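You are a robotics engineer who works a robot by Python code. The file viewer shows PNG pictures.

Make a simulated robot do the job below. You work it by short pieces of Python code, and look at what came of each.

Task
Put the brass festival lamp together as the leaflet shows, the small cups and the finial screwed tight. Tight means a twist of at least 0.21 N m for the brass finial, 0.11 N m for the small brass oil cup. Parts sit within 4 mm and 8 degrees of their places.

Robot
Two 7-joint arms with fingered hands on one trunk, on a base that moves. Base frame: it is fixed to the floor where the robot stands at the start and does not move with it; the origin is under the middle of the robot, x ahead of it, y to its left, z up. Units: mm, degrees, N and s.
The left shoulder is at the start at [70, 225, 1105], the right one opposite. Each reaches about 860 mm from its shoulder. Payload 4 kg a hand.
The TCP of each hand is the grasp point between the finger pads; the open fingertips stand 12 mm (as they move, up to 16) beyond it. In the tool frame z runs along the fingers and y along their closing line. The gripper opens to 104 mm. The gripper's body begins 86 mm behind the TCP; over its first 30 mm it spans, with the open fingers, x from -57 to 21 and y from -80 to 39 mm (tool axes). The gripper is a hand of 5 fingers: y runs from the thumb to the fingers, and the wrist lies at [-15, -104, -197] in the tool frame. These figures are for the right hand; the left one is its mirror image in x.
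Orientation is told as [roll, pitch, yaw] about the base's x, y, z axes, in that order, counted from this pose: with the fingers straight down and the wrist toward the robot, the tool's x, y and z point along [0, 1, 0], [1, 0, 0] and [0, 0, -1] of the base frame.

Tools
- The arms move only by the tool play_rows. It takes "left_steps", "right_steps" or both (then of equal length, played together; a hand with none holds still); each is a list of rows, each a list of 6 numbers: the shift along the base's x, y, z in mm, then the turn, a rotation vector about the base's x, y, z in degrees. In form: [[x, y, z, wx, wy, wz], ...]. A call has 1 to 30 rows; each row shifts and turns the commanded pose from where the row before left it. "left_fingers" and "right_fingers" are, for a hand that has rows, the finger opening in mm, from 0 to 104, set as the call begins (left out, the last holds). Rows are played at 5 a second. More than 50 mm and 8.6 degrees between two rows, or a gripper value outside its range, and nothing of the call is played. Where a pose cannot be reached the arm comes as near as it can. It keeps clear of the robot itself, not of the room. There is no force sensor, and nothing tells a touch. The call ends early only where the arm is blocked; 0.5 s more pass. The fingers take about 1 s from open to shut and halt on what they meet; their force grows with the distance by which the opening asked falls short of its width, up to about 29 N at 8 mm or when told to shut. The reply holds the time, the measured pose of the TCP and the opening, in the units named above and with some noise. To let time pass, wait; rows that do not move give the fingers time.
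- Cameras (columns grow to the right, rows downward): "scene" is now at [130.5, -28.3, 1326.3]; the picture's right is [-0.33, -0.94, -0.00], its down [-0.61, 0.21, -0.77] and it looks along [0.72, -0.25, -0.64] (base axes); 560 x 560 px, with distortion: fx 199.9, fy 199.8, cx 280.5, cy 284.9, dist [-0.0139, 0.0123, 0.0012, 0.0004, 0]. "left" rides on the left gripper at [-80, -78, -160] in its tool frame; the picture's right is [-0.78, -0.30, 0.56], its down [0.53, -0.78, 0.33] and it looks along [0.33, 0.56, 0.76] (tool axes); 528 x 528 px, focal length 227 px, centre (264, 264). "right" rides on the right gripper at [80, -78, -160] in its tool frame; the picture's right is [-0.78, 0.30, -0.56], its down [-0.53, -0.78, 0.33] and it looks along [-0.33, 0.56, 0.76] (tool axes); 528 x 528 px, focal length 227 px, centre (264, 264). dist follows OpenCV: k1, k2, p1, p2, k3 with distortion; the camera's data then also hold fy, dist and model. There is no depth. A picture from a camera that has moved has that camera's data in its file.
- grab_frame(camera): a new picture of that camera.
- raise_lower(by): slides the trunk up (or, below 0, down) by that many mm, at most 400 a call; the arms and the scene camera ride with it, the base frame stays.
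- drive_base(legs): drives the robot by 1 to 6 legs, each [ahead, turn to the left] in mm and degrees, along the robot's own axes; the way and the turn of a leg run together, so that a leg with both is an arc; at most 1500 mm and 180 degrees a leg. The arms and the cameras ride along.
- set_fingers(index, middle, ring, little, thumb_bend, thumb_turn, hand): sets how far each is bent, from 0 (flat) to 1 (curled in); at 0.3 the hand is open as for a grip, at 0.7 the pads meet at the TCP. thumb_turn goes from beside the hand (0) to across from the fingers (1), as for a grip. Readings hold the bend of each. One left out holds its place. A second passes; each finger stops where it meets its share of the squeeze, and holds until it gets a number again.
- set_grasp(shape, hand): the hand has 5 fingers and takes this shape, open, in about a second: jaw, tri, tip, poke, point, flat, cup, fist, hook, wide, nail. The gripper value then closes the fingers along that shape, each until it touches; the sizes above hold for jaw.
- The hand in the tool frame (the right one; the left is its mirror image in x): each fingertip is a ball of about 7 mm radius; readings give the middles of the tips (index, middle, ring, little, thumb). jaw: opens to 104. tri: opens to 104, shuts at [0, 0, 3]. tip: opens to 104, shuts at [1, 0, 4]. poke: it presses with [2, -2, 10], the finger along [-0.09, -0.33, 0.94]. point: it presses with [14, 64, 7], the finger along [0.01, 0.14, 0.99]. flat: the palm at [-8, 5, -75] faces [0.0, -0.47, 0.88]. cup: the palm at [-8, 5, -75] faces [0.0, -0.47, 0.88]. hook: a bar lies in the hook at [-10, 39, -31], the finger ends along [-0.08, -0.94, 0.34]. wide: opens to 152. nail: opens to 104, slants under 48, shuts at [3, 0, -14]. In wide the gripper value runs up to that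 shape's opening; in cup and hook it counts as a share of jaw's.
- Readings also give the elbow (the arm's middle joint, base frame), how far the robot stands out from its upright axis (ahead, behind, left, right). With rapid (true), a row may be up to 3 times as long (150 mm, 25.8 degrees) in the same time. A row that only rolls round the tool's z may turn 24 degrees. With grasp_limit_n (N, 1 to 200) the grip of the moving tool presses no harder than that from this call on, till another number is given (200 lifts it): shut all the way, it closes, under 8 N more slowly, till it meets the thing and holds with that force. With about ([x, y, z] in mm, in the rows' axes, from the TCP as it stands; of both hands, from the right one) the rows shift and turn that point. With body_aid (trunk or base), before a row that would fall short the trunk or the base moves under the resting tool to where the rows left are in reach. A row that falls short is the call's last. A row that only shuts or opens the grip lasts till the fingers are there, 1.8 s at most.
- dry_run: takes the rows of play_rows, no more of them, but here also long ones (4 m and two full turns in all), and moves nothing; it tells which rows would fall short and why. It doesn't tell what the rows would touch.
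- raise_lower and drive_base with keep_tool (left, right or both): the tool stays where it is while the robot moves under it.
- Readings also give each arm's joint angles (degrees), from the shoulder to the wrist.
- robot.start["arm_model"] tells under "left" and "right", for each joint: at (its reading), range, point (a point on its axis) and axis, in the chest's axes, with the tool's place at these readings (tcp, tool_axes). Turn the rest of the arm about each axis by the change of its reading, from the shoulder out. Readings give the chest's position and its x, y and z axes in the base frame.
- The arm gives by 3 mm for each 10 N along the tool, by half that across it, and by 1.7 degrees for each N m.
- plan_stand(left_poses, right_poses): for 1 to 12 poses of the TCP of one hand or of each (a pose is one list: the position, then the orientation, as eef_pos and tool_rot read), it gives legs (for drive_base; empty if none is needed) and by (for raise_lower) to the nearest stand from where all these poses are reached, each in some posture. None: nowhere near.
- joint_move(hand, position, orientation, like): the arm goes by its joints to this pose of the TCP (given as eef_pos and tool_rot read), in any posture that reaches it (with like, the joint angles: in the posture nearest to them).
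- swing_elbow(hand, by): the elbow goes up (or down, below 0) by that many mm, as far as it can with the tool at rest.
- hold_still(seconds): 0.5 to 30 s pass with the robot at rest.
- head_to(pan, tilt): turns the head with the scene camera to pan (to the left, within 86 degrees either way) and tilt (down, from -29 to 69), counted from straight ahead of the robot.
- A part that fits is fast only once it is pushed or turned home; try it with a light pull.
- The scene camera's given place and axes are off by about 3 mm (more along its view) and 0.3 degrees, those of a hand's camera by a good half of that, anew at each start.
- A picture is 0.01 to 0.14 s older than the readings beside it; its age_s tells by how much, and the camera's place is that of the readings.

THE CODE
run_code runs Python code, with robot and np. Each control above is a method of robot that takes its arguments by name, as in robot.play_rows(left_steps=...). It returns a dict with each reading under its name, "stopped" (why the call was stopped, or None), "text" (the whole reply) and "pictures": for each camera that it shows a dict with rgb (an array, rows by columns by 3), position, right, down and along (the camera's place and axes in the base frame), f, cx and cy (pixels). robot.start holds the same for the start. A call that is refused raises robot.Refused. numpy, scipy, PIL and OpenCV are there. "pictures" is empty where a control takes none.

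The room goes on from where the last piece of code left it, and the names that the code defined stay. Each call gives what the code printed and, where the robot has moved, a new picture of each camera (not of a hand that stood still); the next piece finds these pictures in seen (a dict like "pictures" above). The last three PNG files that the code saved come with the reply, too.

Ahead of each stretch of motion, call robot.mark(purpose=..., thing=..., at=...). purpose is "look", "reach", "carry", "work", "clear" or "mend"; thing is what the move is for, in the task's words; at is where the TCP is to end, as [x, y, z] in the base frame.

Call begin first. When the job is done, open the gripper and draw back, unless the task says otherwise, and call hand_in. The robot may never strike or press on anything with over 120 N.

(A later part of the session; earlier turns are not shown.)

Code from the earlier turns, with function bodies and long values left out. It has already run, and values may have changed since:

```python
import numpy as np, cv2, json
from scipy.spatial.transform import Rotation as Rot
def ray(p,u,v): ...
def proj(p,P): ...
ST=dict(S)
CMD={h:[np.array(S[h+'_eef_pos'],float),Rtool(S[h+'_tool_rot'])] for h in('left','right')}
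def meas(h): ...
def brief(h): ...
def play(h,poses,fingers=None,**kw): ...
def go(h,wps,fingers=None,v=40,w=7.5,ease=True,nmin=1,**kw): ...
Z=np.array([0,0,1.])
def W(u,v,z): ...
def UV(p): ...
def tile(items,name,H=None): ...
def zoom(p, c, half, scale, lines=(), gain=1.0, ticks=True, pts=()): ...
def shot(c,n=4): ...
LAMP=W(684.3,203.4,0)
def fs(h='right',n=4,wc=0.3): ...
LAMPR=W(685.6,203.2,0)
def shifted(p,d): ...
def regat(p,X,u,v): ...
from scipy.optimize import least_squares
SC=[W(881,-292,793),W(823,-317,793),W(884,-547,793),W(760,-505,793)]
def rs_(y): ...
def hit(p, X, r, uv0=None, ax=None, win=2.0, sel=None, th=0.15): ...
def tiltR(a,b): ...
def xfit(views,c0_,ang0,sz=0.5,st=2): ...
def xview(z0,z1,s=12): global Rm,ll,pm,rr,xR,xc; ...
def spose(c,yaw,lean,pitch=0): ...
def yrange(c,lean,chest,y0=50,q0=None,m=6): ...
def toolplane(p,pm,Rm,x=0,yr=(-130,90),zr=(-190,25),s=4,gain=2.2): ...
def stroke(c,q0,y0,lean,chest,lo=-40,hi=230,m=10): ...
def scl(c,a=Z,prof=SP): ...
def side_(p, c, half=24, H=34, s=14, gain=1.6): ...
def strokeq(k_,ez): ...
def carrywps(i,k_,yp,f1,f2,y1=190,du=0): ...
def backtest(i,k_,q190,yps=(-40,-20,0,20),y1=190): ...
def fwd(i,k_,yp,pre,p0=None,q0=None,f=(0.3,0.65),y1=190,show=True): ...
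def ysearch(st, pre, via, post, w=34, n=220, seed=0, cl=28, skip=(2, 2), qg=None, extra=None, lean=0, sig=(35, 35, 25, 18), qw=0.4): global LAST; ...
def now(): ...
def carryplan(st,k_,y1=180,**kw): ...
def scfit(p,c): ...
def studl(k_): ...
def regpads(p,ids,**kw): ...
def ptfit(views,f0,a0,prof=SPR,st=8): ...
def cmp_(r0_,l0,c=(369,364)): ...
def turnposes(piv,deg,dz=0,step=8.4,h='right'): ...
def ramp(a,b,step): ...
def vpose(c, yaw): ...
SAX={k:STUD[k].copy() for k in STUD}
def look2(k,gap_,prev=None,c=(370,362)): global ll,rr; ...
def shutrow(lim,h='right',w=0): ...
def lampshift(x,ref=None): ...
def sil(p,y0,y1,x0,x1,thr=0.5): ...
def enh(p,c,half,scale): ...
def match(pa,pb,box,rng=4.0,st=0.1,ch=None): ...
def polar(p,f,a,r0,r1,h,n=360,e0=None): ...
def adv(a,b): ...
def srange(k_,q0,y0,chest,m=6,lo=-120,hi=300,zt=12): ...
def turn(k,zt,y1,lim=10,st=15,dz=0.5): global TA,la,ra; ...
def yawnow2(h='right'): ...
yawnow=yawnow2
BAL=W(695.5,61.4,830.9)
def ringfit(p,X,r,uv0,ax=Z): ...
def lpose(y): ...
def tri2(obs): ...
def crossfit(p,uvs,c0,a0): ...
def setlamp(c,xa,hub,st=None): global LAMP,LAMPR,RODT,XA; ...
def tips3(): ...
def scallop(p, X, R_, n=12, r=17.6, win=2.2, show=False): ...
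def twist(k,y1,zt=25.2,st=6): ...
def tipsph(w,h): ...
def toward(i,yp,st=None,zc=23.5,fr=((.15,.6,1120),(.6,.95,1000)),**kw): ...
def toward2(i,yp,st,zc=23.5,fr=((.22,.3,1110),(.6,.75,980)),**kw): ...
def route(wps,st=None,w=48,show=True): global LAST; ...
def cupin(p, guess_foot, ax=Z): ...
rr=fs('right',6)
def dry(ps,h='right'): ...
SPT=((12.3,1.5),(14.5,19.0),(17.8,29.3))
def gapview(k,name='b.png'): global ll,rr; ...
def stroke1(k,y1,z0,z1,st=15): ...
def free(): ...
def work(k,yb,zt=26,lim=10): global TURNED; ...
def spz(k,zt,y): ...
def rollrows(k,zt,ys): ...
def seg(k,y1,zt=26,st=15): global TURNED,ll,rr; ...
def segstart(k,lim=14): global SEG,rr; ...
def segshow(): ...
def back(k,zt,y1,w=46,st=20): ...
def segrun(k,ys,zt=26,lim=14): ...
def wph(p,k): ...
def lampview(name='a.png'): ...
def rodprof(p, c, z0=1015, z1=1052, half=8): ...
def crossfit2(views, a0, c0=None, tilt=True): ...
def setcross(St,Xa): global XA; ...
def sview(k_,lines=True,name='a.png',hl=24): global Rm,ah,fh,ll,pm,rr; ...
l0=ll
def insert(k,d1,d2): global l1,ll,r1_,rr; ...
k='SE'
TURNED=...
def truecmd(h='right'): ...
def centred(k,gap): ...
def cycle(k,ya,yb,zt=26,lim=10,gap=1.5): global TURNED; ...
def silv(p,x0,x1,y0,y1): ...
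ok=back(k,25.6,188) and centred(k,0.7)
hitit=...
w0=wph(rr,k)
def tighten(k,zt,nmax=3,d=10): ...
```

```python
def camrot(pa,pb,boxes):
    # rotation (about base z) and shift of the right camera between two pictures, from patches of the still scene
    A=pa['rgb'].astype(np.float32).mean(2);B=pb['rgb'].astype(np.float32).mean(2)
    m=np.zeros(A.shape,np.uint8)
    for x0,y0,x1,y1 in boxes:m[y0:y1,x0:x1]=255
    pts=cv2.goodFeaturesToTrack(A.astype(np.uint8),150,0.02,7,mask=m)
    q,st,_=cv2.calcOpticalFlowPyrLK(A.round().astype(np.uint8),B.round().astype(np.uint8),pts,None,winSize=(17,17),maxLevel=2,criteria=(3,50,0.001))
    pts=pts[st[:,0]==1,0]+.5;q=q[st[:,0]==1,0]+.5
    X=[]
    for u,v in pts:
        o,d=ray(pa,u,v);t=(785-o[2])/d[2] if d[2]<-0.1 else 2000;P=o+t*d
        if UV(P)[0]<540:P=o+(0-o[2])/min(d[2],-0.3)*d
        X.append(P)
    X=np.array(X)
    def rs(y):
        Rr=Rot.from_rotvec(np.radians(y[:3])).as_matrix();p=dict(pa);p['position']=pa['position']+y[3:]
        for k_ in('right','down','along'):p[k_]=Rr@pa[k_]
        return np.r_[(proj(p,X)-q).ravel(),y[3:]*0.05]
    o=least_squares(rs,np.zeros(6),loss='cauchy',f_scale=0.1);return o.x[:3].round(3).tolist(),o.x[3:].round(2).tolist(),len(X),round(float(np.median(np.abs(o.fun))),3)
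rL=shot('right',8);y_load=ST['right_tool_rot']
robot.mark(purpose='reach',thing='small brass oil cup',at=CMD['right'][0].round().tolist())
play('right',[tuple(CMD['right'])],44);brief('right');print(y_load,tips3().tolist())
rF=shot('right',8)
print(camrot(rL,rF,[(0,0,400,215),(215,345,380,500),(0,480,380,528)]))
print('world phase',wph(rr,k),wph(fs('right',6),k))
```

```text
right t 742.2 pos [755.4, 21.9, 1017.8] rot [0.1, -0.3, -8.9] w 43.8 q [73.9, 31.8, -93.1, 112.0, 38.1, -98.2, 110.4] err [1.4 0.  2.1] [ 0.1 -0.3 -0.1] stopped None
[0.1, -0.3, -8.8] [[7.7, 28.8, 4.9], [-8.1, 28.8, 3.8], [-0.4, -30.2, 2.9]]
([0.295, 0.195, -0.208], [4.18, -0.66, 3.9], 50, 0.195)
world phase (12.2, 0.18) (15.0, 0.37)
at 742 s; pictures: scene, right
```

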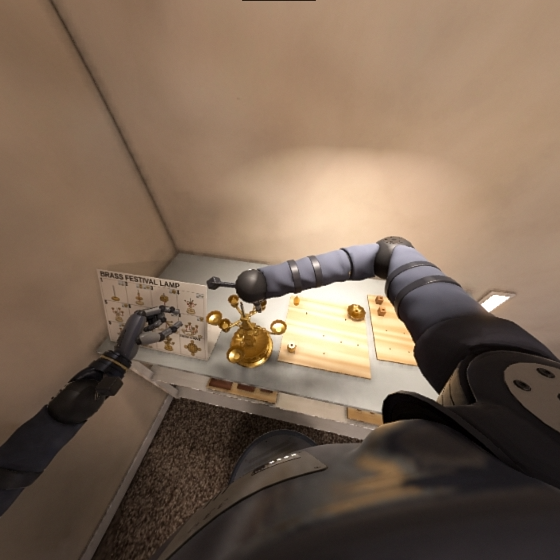

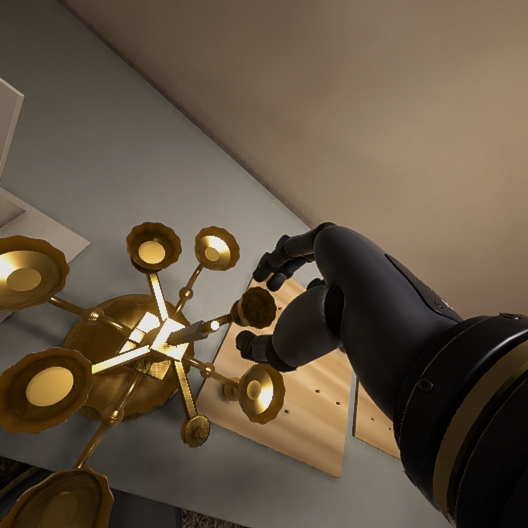

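```python
def tighten(k,zt,nmax=3,d=9,dz=0.4):
    tot=0
    for i in range(nmax):
        w0=wph(rr,k);x=seg(k,yawnow()-d,zt-dz*(i+1),st=4.5);w1=wph(rr,k);f_=(w0[0]-w1[0]+10)%30-10;tot+=f_
        Xc,t_=cupin(rr,SAX[k]);print('    cup followed by',round(f_,1),w0,w1,'cup in tool',t_.round(1),'yaw lag',round(float(np.degrees(Rot.from_matrix(meas('right')[1]@CMD['right'][1].T).as_rotvec())[2]),2))
        if (f_<2.5 and i>0) or x<-6.5 or abs(t_[0])>3.5 or ST['right_width']<18:break
    segshow();return tot
robot.mark(purpose='reach',thing='small brass oil cup',at=(SAX[k]+25*Z).round().tolist())
play('right',rollrows(k,24.8,ramp(3,66,18)));brief('right')
if centred(k,0):
    wO=wph(fs('right',6),k);print('free phase',wO)
    segstart(k,27);tighten(k,24.8,3)
    ll=shifted(shot('left',8),LAMPR-LAMP);print('cupL',match(l0,ll,(283,345,326,392)))
    tile([zoom(ll,(400,340),(75,55),8,gain=1.4)],'a.png')
```

```text
right t 743.8 pos [755.8, 20.6, 1015.9] rot [-0.1, -0.4, 54.1] w 44.1 q [81.4, 48.5, -102.2, 113.7, 48.9, -46.8, 48.5] err [ 1.8 -1.3  0.8] [ 0.3 -0.3 -0.1] stopped None
  cup in tool [ 1.7 -0.6 -3.6]
free phase (15.5, 0.32)
  shut [[8.4, 19.9, 3.9], [-9.0, 18.4, 3.1], [0.1, -20.7, 3.8]] 23.4 phase 18.5 0.23
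  yaw 57 turned 1128 tips [[8.8, 19.0, 3.9], [-9.4, 17.4, 3.1], [-3.8, -18.6, 2.5]] w 21.6 phase 27.9 0.21 off [-0.6  0.1 25.4]
    cup followed by -0.9 (12.5, 0.23) (13.4, 0.19) cup in tool [ 0.5  1.5 -4.2] yaw lag 0.3
  yaw 48 turned 1137 tips [[8.4, 17.4, 4.6], [-9.9, 17.3, 3.3], [-5.3, -19.2, 1.8]] w 20.9 phase 4.0 0.13 off [-1.   0.1 25.2]
    cup followed by 2.3 (13.4, 0.19) (11.1, 0.15) cup in tool [-0.   1.3 -4.3] yaw lag 0.2
cupL ([-0.06, 0.12], 0.963)
at 748 s; pictures: scene, right, b.png, a.png
```

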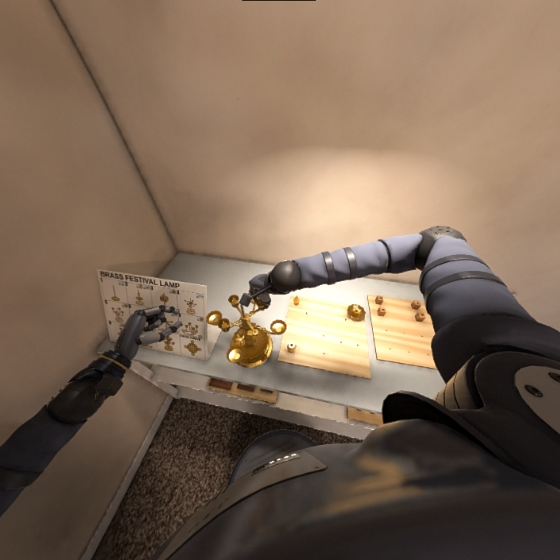

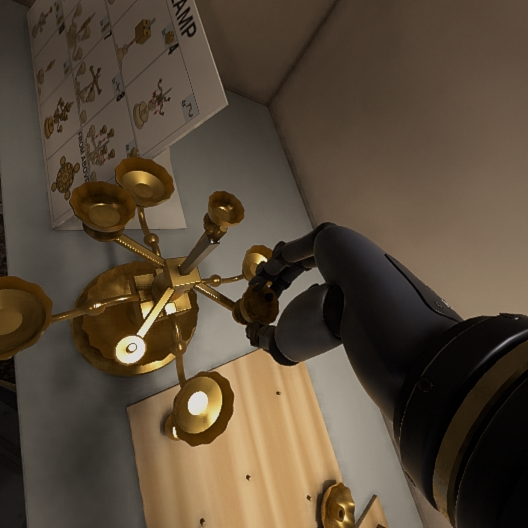

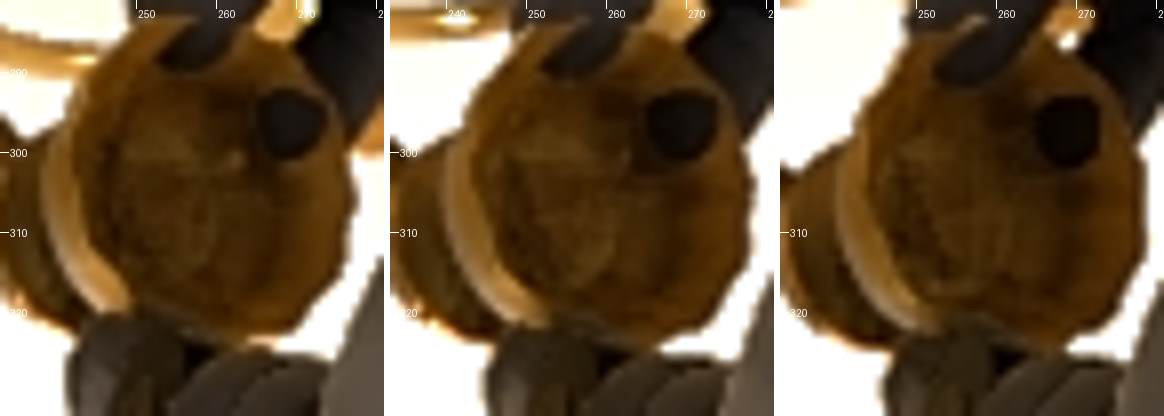

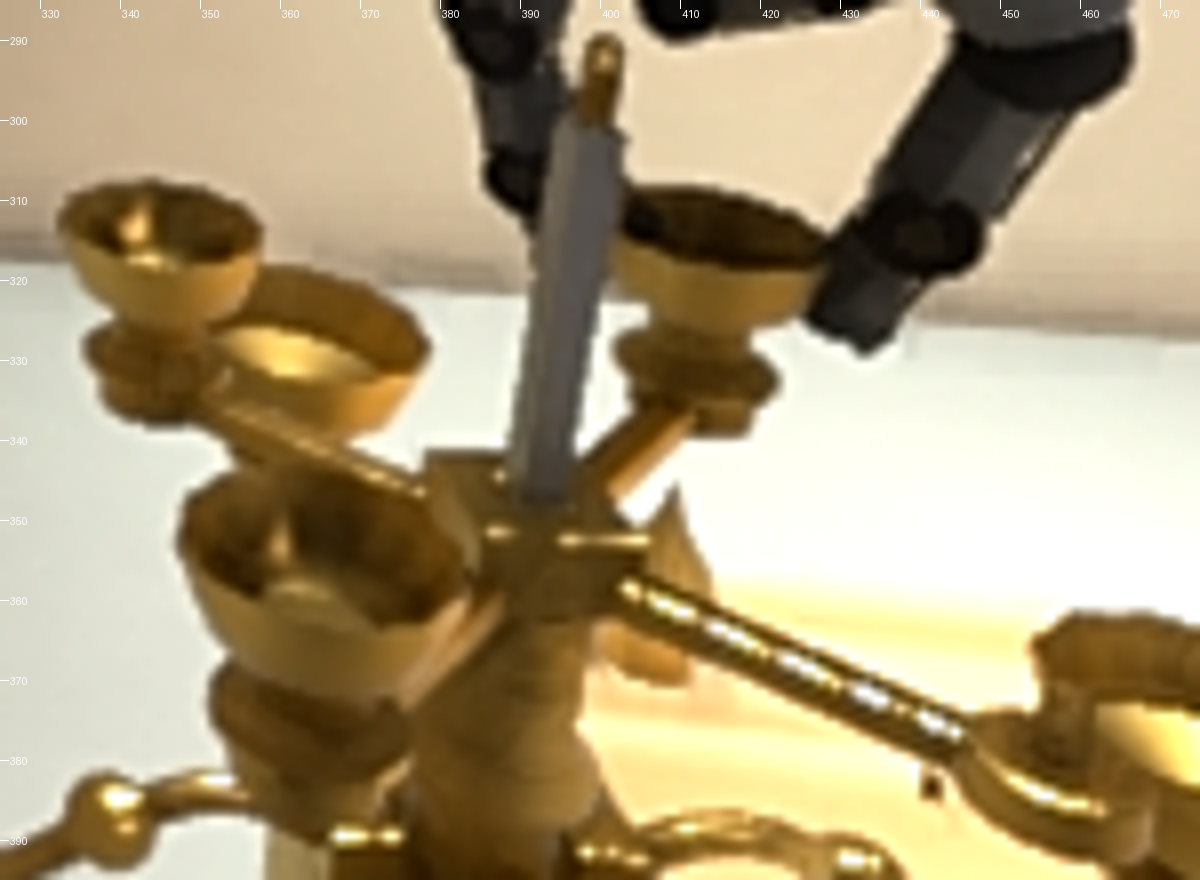

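```python
lc=regat(ll,BAL,*hit(ll,BAL,11,win=2.5))
St,Xa,y_=crossfit2([(rr,{'NE':(226,208),'SW':(130,348),'NW':(101,207)}),(lc,{'NE':(344,312),'NW':(365,353),'SW':None})],93)
setcross(St,Xa);print({k_:UV(v) for k_,v in St.items()})
a=CMD['right'][0];b_=SAX['NE']+24.6*Z
wps=[vpose(a+30*Z,54)+(14,),vpose((a+b_)/2+W(12,0,42),100),vpose(b_+32*Z,142),vpose(b_+20*Z,146)+(12,)]
ps_,o_=route(wps,w=46)
if dry(ps_) and LAST[2][0,3:-2].min()>8:
    robot.mark(purpose='reach',thing='small brass oil cup',at=b_.round().tolist())
    play('right',[tuple(CMD['right'])]+ps_,46);brief('right')
    rO=fs('right',6,wc=0.4);Xc,t_=cupin(rO,SAX['NE']);print(UV(Xc),t_)
    tile([zoom(rO,(240,305),(60,50),9,gain=1.5,lines=scl(Xc,Z,SPT))],'a.png')
```

```text
res [ 0.3  0.3  0.2  2.2 -0.4 -0.1 -1.1 -0.2 -1.1 -0.4 -0.3  0.4] shift [ 0.2 -0.7] ang 91.9 tilt [0.8 2.4] dz 0.2
{'NW': array([635.9, 264.4, 989.2]), 'SW': array([639. , 170.5, 993.1]), 'SE': array([733. , 173.6, 991.7]), 'NE': array([729.9, 267.5, 987.9])}
[ 734.  176. 1021.] 49 [  80.   46. -100.  117.   41.  -61.   69.] [ 740. -210. 1286.] 0.2
[ 736.  186. 1047.] 65 [  86.   47. -101.  114.   54.  -50.   48.] [ 741. -216. 1309.] 0.0
[ 741.  211. 1054.] 89 [  89.   44. -103.  102.   84.  -40.    4.] [ 745. -196. 1323.] 0.1
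[ 739.  236. 1053.] 114 [ 85.  37. -97.  88. 109. -49. -39.] [ 747. -155. 1305.] 0.0
[ 731.  263. 1048.] 138 [ 82.  25. -92.  71. 119. -66. -69.] [ 739.  -93. 1286.] 0.0
[ 730.  267. 1035.] 146 [ 80.  22. -91.  65. 120. -71. -78.] [ 734.  -72. 1278.] 0.2
[[  1.   9.  16.  16.  18.  19.  23.  25.  28.  27.  25.  24.  25.  18.  14.]
 [185. 196. 204. 205. 206. 207. 207. 207. 203. 198. 192. 188. 184. 178. 174.]] max joint step 17.0
every row is in reach
right t 752.2 pos [769.6, 113.1, 1037.1] rot [-0.1, -0.6, 134.2] w 46.6 q [77.9, 21.6, -87.4, 64.5, 117.5, -72.7, -78.0] err [0.4 0.5 2.2] [ 0.5  0.3 -0. ] stopped None
[728.9 267.  990.3] [ 1.1  0.9 16.2]
at 752 s; pictures: scene, right, a.png
```

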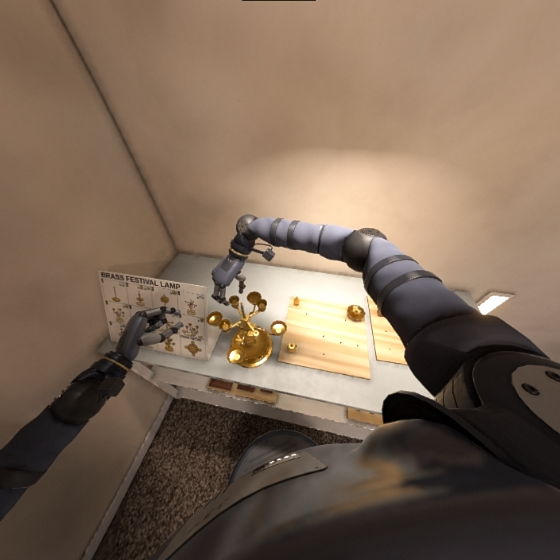

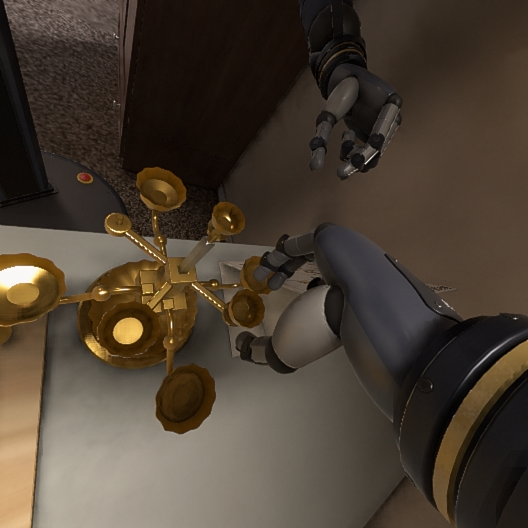

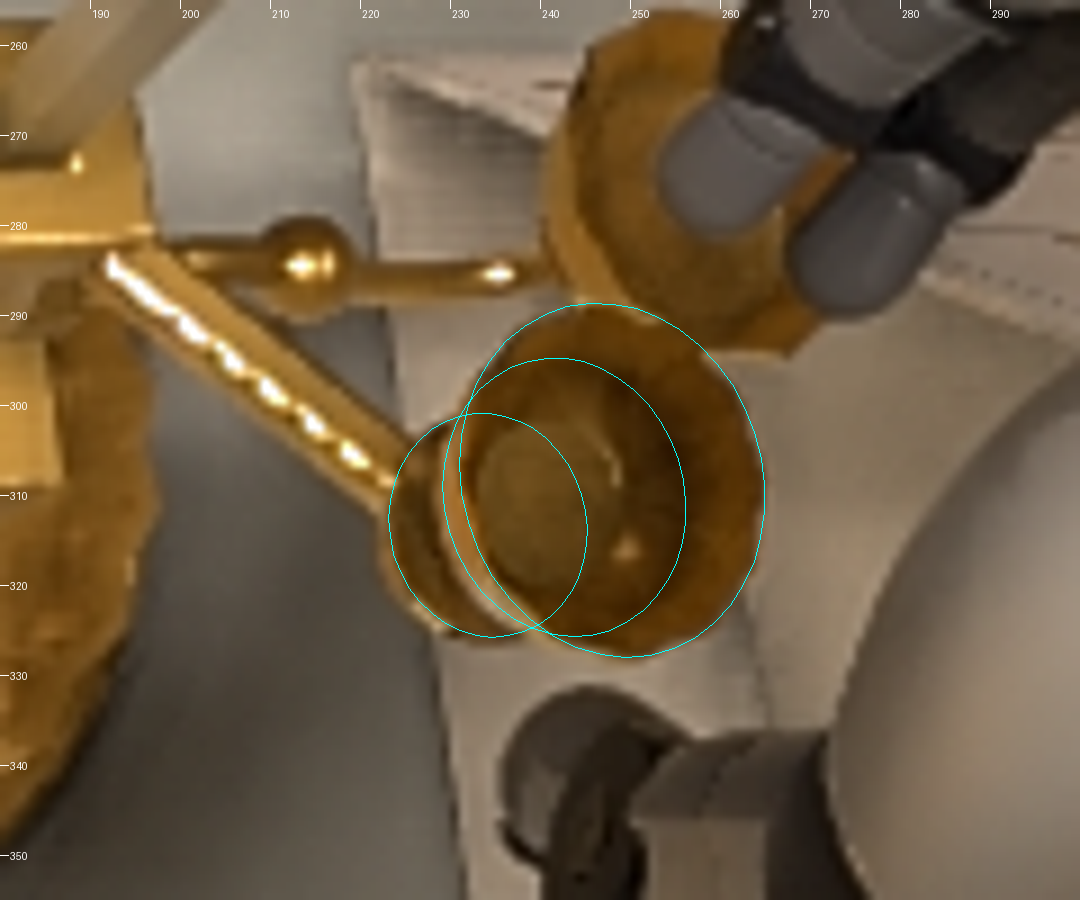

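```python
k='NE';SAX[k]=W(729.3,267.6,989.3);zt=23.8
go('right',[vpose(SAX[k]+zt*Z,148)],v=8)
if centred(k,0):
    print('free phase',wph(fs('right',6),k))
    segstart(k,27);print(tighten(k,zt,3))
    ll=shifted(shot('left',8),LAMPR-LAMP);print('cupL',match(l0,ll,(283,345,326,392)))
```

```text
right t 753.3 pos [770.1, 114.3, 1014.7] rot [-0.2, -0.3, 135.9] w 46.6 q [77.0, 20.3, -89.4, 62.1, 118.4, -72.0, -81.7] err [1.5 1.5 1.6] [ 0.4  0.1 -0.3] stopped None
  cup in tool [ 0.4  0.5 -4.4]
free phase (13.5, 0.37)
  shut [[9.3, 18.0, 4.2], [-8.3, 16.8, 4.2], [-0.1, -21.5, 2.4]] 23.1 phase 28.6 0.13
  yaw 139 turned 1146 tips [[9.1, 16.2, 4.3], [-8.3, 16.8, 4.2], [-3.0, -20.3, 2.9]] w 20.9 phase 2.6 0.24 off [ 0.4  0.1 25.5]
    cup followed by 4.8 (14.7, 0.12) (9.9, 0.22) cup in tool [-1.3  0.2 -4.5] yaw lag 0.0
  yaw 130 turned 1155 tips [[10.5, 16.9, 3.2], [-10.0, 16.5, 2.8], [-3.3, -19.9, 2.3]] w 20.0 phase 7.7 0.27 off [ 0.2  0.  25.9]
    cup followed by 3.7 (9.9, 0.22) (6.2, 0.29) cup in tool [-1.4  1.1 -4.3] yaw lag 0.5
  yaw 121 turned 1164 tips [[8.6, 15.8, 3.5], [-9.7, 15.9, 2.7], [-0.8, -20.1, 2.6]] w 19.6 phase 6.4 0.18 off [ 0.3 -0.8 24.8]
    cup followed by 9.1 (6.2, 0.29) (27.1, 0.17) cup in tool [-0.9  0.7 -5.2] yaw lag 0.1
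17.599999999999994
cupL ([-0.25, 0.12], 0.855)
at 758 s; pictures: scene, right, b.png
```

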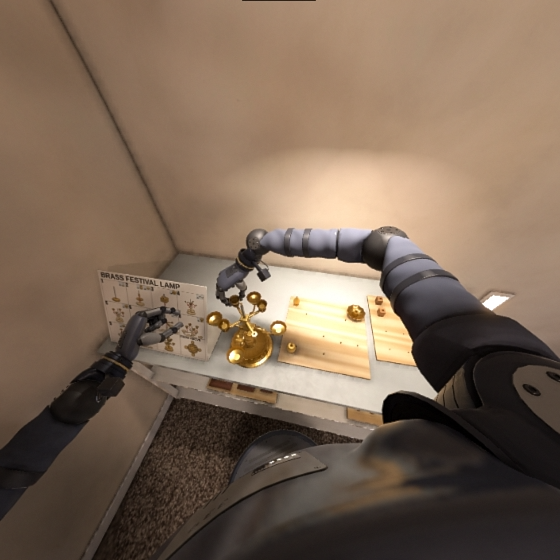

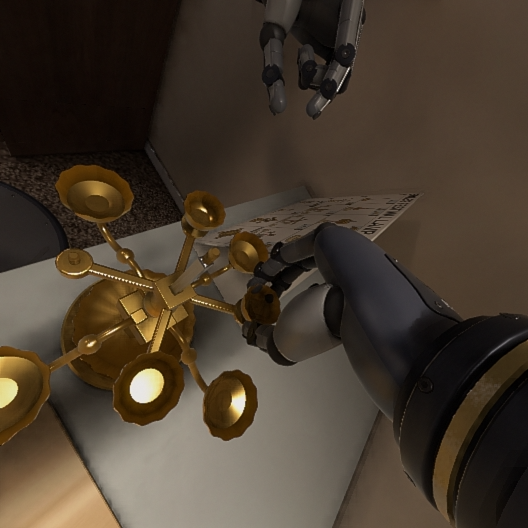

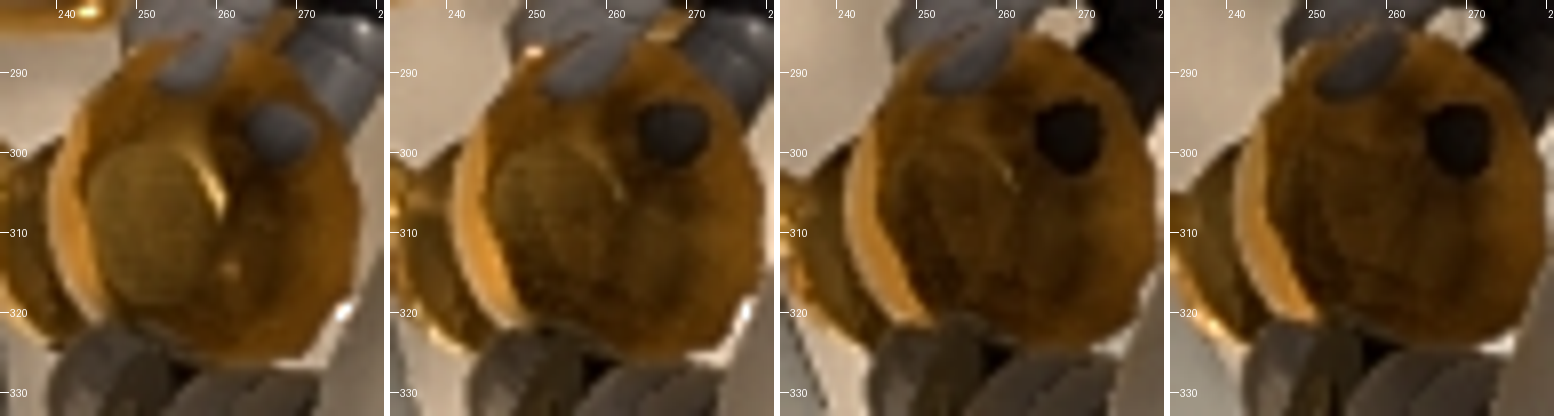

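```python
la=ll
print(tighten(k,zt-1.2,2))
ll=shifted(shot('left',8),LAMPR-LAMP);print('cupL',match(l0,ll,(283,345,326,392)),'SW pad',match(la,ll,(446,374,473,392)))
tile([zoom(x,(350,318),(32,28),14,gain=1.5) for x in (la,ll)],'a.png')
```

```text
yaw 112 turned 1173 tips [[7.8, 14.8, 3.0], [-9.7, 15.9, 2.7], [-2.4, -19.6, 1.7]] w 20.3 phase 11.9 0.24 off [ 1.6 -1.5 22.3]
    cup followed by 4.9 (27.1, 0.17) (22.2, 0.21) cup in tool [-1.6  0.7 -6.5] yaw lag 0.6
  yaw 103 turned 1182 tips [[7.5, 14.8, 2.8], [-8.8, 14.7, 2.6], [-0.2, -20.2, 3.0]] w 20.4 phase 4.9 0.03 off [-0.1 -1.4 22.2]
    cup followed by 14.6 (22.2, 0.21) (7.6, 0.04) cup in tool [-2.5  1.7 -6.8] yaw lag 0.4
19.500000000000004
cupL ([-0.12, 0.12], 0.909) SW pad ([-0.12, 1.0], 0.962)
at 759 s; pictures: scene, right, b.png, a.png
```

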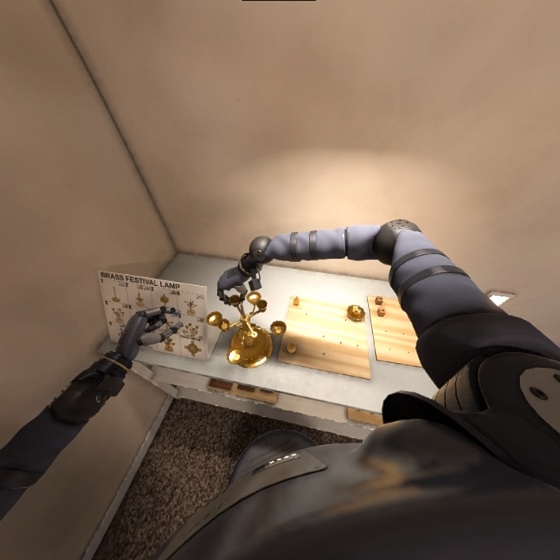

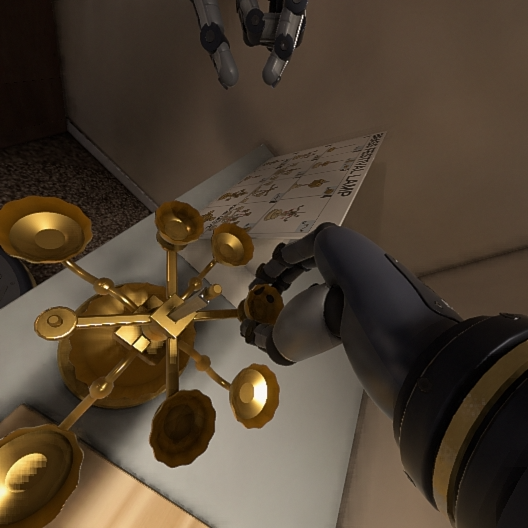

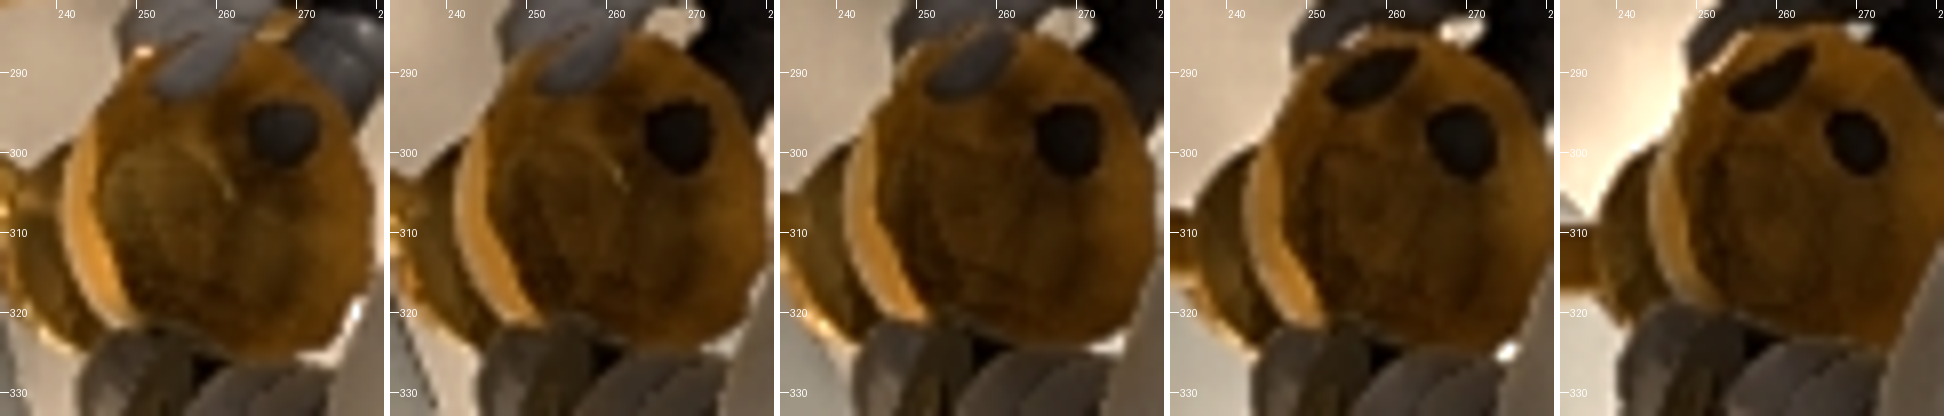

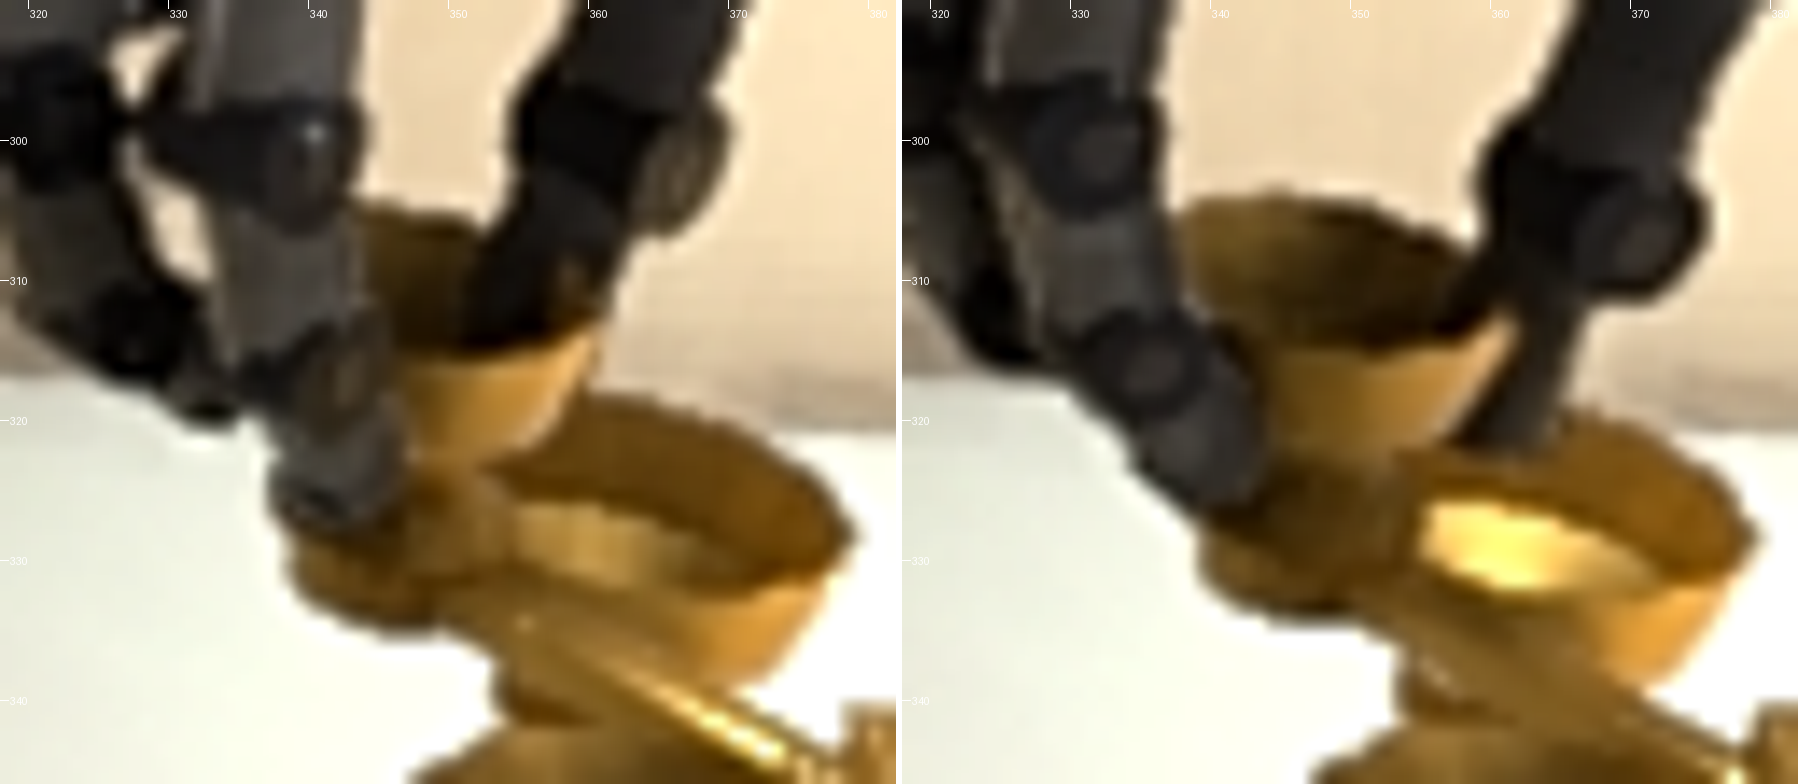

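```python
a=CMD['right'][0];b_=SAX['NW']+24.0*Z
wps=[vpose(a+36*Z,101)+(14,),vpose((a+b_)/2+W(0,24,46),82),vpose(b_+34*Z,68),vpose(b_+20*Z,66)+(12,)]
ps_,o_=route(wps,w=46)
if dry(ps_) and LAST[2][0,3:-2].min()>5:
    robot.mark(purpose='reach',thing='small brass oil cup',at=b_.round().tolist())
    play('right',[tuple(CMD['right'])],46);print(ST['right_tool_rot'],'free phase',wph(fs('right',6),'NE'),tips3().tolist())
    play('right',ps_);brief('right')
    rO=fs('right',6,wc=0.4);Xc,t_=cupin(rO,SAX['NW']-1*Z);print(UV(Xc),t_)
    tile([zoom(rO,(240,305),(60,50),9,gain=1.5,lines=scl(Xc,Z,SPT))],'a.png')
```

```text
[ 729.  268. 1018.] 103 [  83.   32. -100.   88.   96.  -40.  -19.] [ 746. -131. 1293.] 0.1
[ 713.  275. 1051.] 94 [  89.   32. -103.   95.   86.  -39.    3.] [ 748. -129. 1324.] 0.1
[ 644.  269. 1050.] 70 [  89.   28. -105.  113.   50.  -54.   63.] [ 746. -109. 1326.] 0.2
[ 636.  264. 1034.] 66 [  87.   27. -106.  114.   44.  -58.   70.] [ 745. -104. 1312.] 0.1
[[  4.  11.  22.  21.  11.  18.  23.  17.  12.]
 [151. 161. 171. 168. 165. 164. 168. 164. 159.]] max joint step 22.0
every row is in reach
[-0.1, -0.2, 91.1] free phase (25.4, 0.32) [[8.6, 29.4, 4.2], [-9.4, 29.6, 3.6], [0.2, -30.9, 3.4]]
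right t 762.8 pos [676.7, 128.7, 1035.8] rot [-0.1, -0.3, 54.3] w 45.3 q [86.4, 27.7, -105.2, 114.3, 44.0, -58.0, 69.4] err [ 0.1 -0.1  1.5] [ 0.2 -0.3  0.1] stopped None
[636.6 265.7 989.3] [ 0.5  1.5 16.6]
at 763 s; pictures: scene, right, a.png
```

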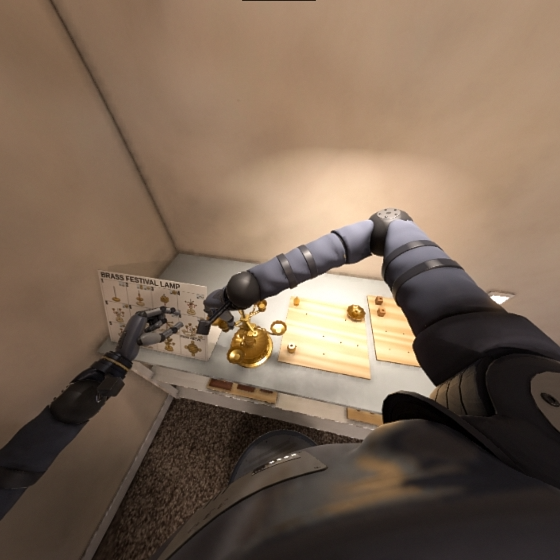

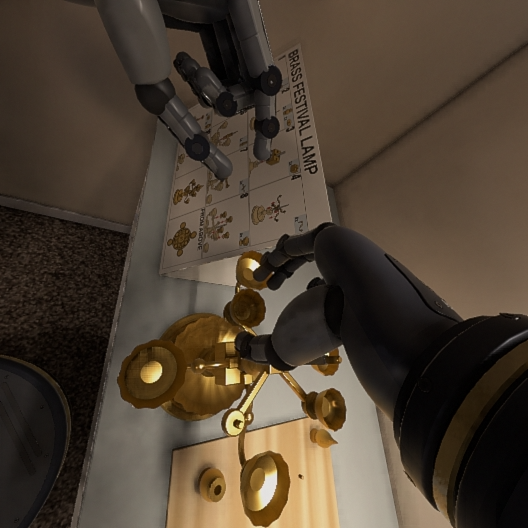

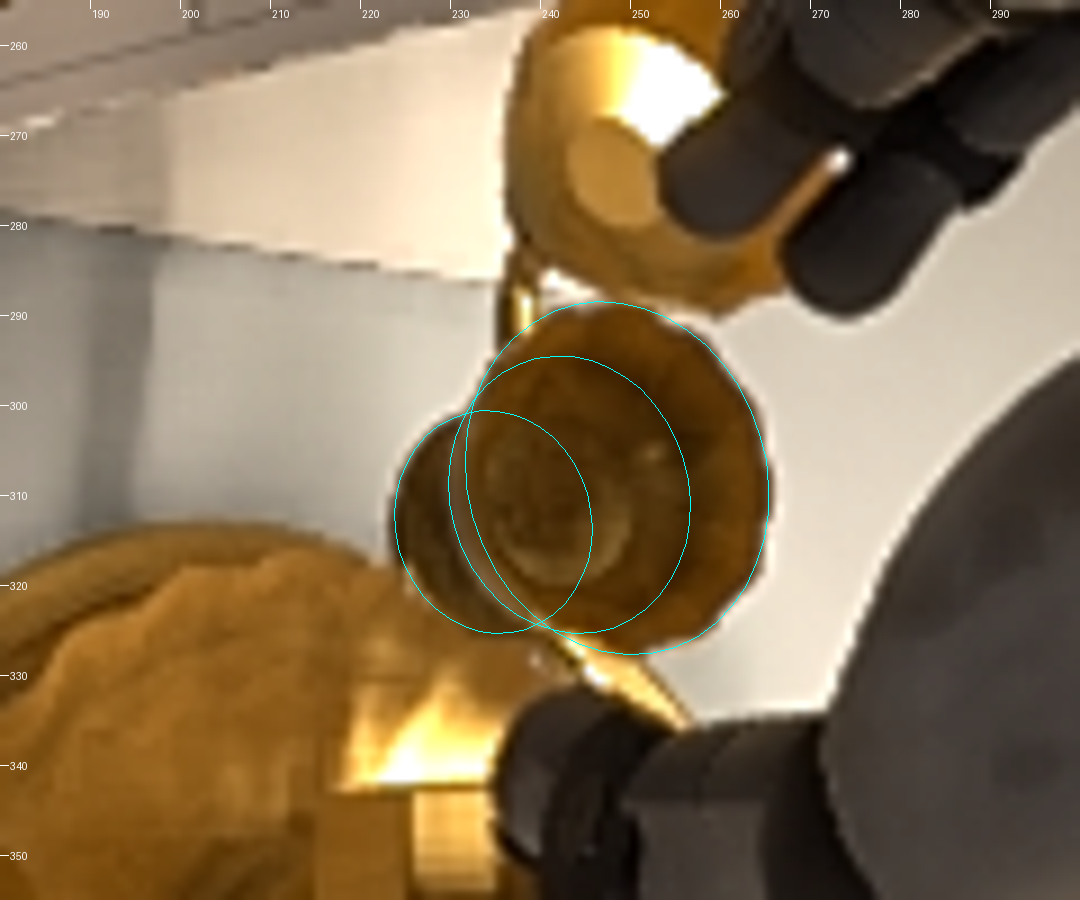

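```python
k='NW';SAX[k]=W(636.3,265.4,989.8);zt=24.2
go('right',[vpose(SAX[k]+zt*Z,64)],v=8)
if centred(k,0):
    print('free phase',wph(fs('right',6),k))
    segstart(k,27);print(tighten(k,zt,3))
    ll=shifted(shot('left',8),LAMPR-LAMP);print('cupL',match(l0,ll,(283,345,326,392)))
```

```text
right t 763.8 pos [676.7, 131.0, 1016.9] rot [-0.2, -0.2, 52.3] w 45.3 q [84.7, 26.6, -106.7, 113.1, 41.0, -58.3, 72.8] err [-0.4  1.3  2.9] [ 0.  -0.3  0.1] stopped None
  cup in tool [-0.3  0.5 -3.5]
free phase (16.0, 0.32)
  shut [[9.5, 19.5, 3.1], [-10.1, 19.3, 3.4], [0.0, -17.7, 1.8]] 24.4 phase 2.7 0.28
  yaw 55 turned 1191 tips [[9.9, 18.1, 2.5], [-8.9, 20.8, 3.8], [-1.6, -16.9, 2.1]] w 23.5 phase 5.2 0.14 off [ 1.8  0.9 25.2]
    cup followed by 6.6 (25.0, 0.3) (18.4, 0.1) cup in tool [ 0.3 -1.5 -4.6] yaw lag 0.0
  yaw 46 turned 1200 tips [[8.5, 18.6, 2.8], [-8.9, 20.8, 3.8], [-1.2, -17.5, 2.4]] w 22.6 phase 4.3 0.08 off [-0.4  2.9 24.7]
    cup followed by 10.3 (18.4, 0.1) (8.1, 0.1) cup in tool [-0.8 -0.2 -5.1] yaw lag 0.5
  yaw 37 turned 1209 tips [[8.5, 18.6, 2.8], [-8.9, 20.8, 3.8], [-1.9, -16.4, 2.5]] w 22.6 phase 22.4 0.06 off [-0.8  3.6 22.5]
    cup followed by 19.8 (8.1, 0.1) (18.3, 0.06) cup in tool [-1.6 -1.  -5.9] yaw lag 0.8
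36.699999999999996
cupL ([1.12, -0.19], 0.961)
at 768 s; pictures: scene, right, b.png
```

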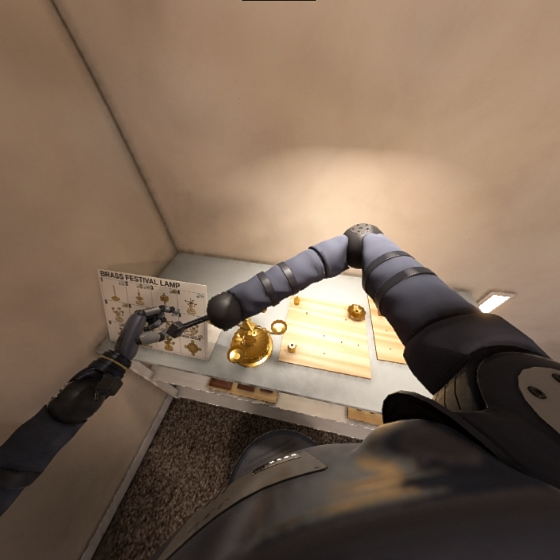

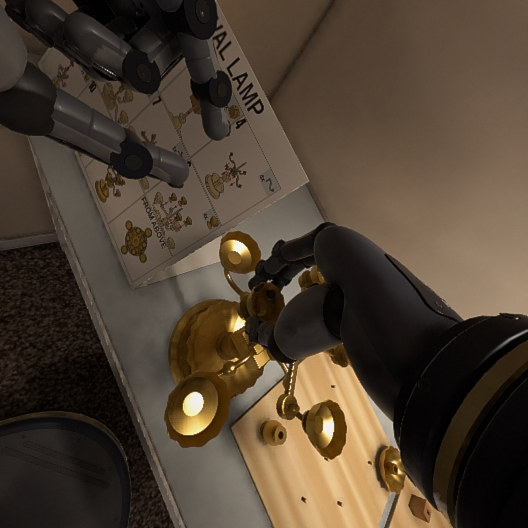

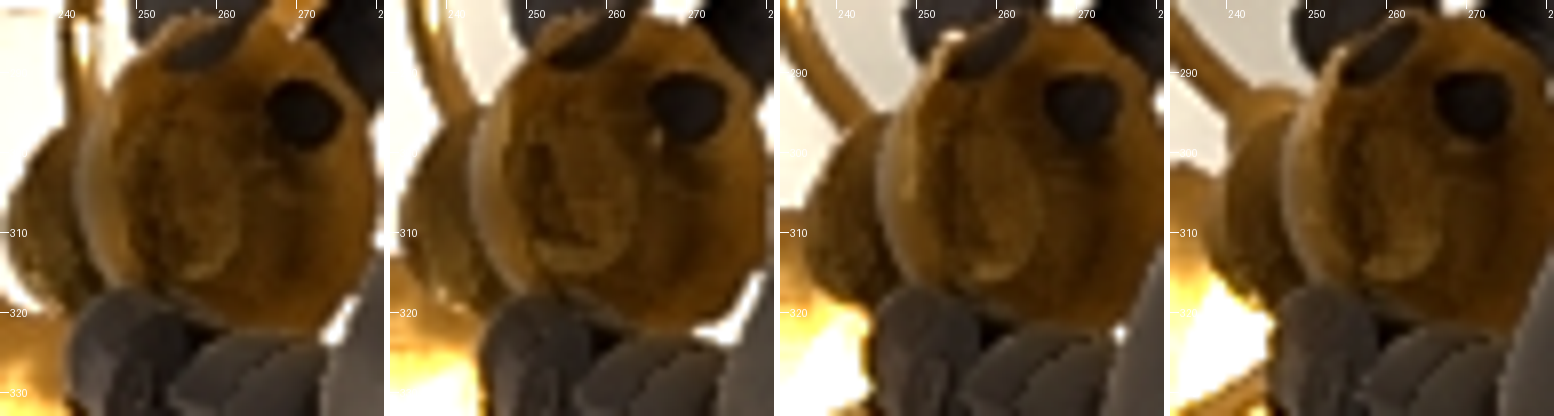

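```python
a=CMD['right'][0]
robot.mark(purpose='clear',thing='small brass oil cup',at=(a+100*Z).round().tolist())
play('right',[tuple(CMD['right'])],46);brief('right');rO=fs('right',6);print('free phase',wph(rO,'NW'),cupin(rO,SAX['NW'])[1])
ll=shifted(shot('left',8),LAMPR-LAMP);print('cupL',match(l0,ll,(283,345,326,392)))
# next: the last small cup, far right
i=2
for yp in (-55,-70,-85):
    b_=SC[i]+24.5*Z
    wps=[vpose(a+36*Z,37)+(16,),vpose(a+100*Z+W(10,-5,0),30),vpose(W(760,120,1115),10),vpose(W(840,-250,990),yp*.6),vpose(b_+90*Z+W(-5,20,0),yp+5),vpose(b_+45*Z,yp)+(25,)]
    ps_,o_=route(wps+[vpose(b_,yp)],show=False);print(yp,len(ps_),o_[-1][0].round(),o_[-1][1][3].round(),round(o_[-1][2],1),'j6max',max(t[0][5] for t in o_).round(),'q7max',max(t[0][6] for t in o_).round(),LAST[2][0]);dry(ps_)
```

```text
right t 769.7 pos [679.5, 128.8, 1014.1] rot [0.1, -0.2, 25.2] w 46.7 q [80.8, 19.8, -102.8, 112.3, 38.1, -81.4, 97.4] err [ 2.4 -0.9  1.3] [ 0.2 -0.1  0. ] stopped None
free phase (15.8, 0.3) [ 1.4  0.9 -5.2]
cupL ([0.0, -0.06], 0.964)
-55 29 [  51.   72. -130.   43.   81.  -16.   99.] [ 653. -371. 1248.] 0.1 j6max -16.0 q7max 108.0 [  4.  13.  27.  46.  37.  40.  56.  86.  96. 110. 132. 144. 165. 191. 213. 193. 178. 171. 157. 145. 144. 125. 104.  94.  81.  64.  43.  12.   3.]
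every row is in reach
-70 29 [  49.   70. -124.   39.   88.  -28.  101.] [ 658. -360. 1237.] 0.0 j6max -28.0 q7max 115.0 [  4.  13.  27.  46.  37.  40.  56.  86.  96. 110. 131. 143. 163. 189. 213. 193. 178. 173. 157. 147. 147. 124. 105.  97.  81.  64.  43.  12.   3.]
every row is in reach
-85 29 [  45.   65. -117.   28.   97.  -40.  101.] [ 663. -341. 1212.] 0.1 j6max -40.0 q7max 122.0 [  4.  13.  27.  46.  37.  40.  56.  86.  96. 109. 131. 142. 162. 187. 213. 193. 179. 174. 158. 149. 148. 124. 107.  98.  81.  64.  43.  12.   3.]
every row is in reach
at 770 s; pictures: scene, right
```

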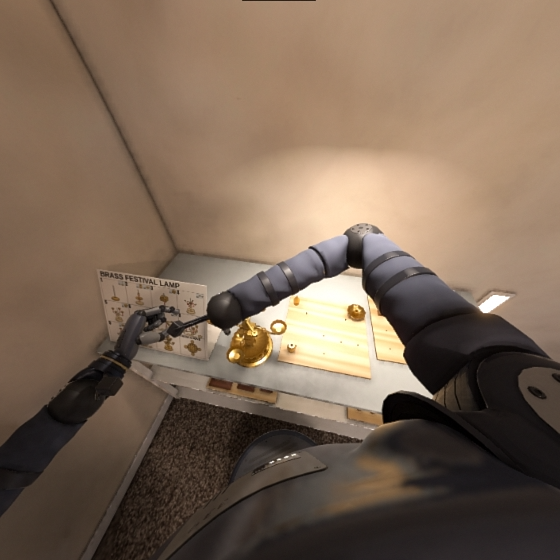

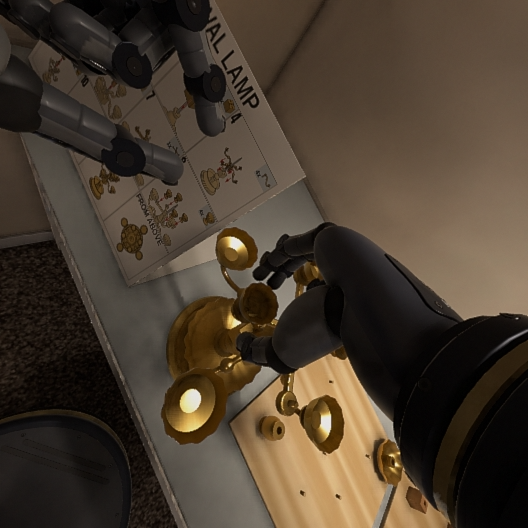

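```python
yp=-72;b_=SC[i]+24.5*Z
wps=[vpose(a+36*Z,37)+(16,),vpose(a+100*Z+W(10,-5,0),30),vpose(W(760,120,1115),10),vpose(W(840,-250,990),yp*.6),vpose(b_+90*Z+W(-5,20,0),yp+5),vpose(b_+45*Z,yp)+(25,)]
ps_,o_=route(wps,show=False)
if dry(ps_):
    robot.mark(purpose='reach',thing='small brass oil cup',at=b_.round().tolist())
    play('right',ps_,48);brief('right')
    rO=fs('right',6,wc=0.3);Xc,t_=cupin(rO,SC[i]);print(UV(Xc),'rim in tool',t_)
    lX3=shifted(shot('left',8),LAMPR-LAMP)
    tile([zoom(rO,SC[i]+15*Z,(60,60),7,gain=1.4,lines=scl(Xc,Z,SPT)),zoom(lX3,(400,345),(75,60),7,gain=1.4)],'a.png')
```

```text
every row is in reach
right t 775.9 pos [768.1, -725.6, 862.1] rot [-0.1, -0.4, -84.0] w 46.7 q [57.3, 77.7, -120.5, 49.0, 76.4, -35.6, 105.5] err [ 0.7 -0.3  1.3] [-0.4  0.1 -0.2] stopped None
[ 898.5 -554.   791.3] rim in tool [-1.6 -0.4 41.1]
at 776 s; pictures: scene, right, a.png
```

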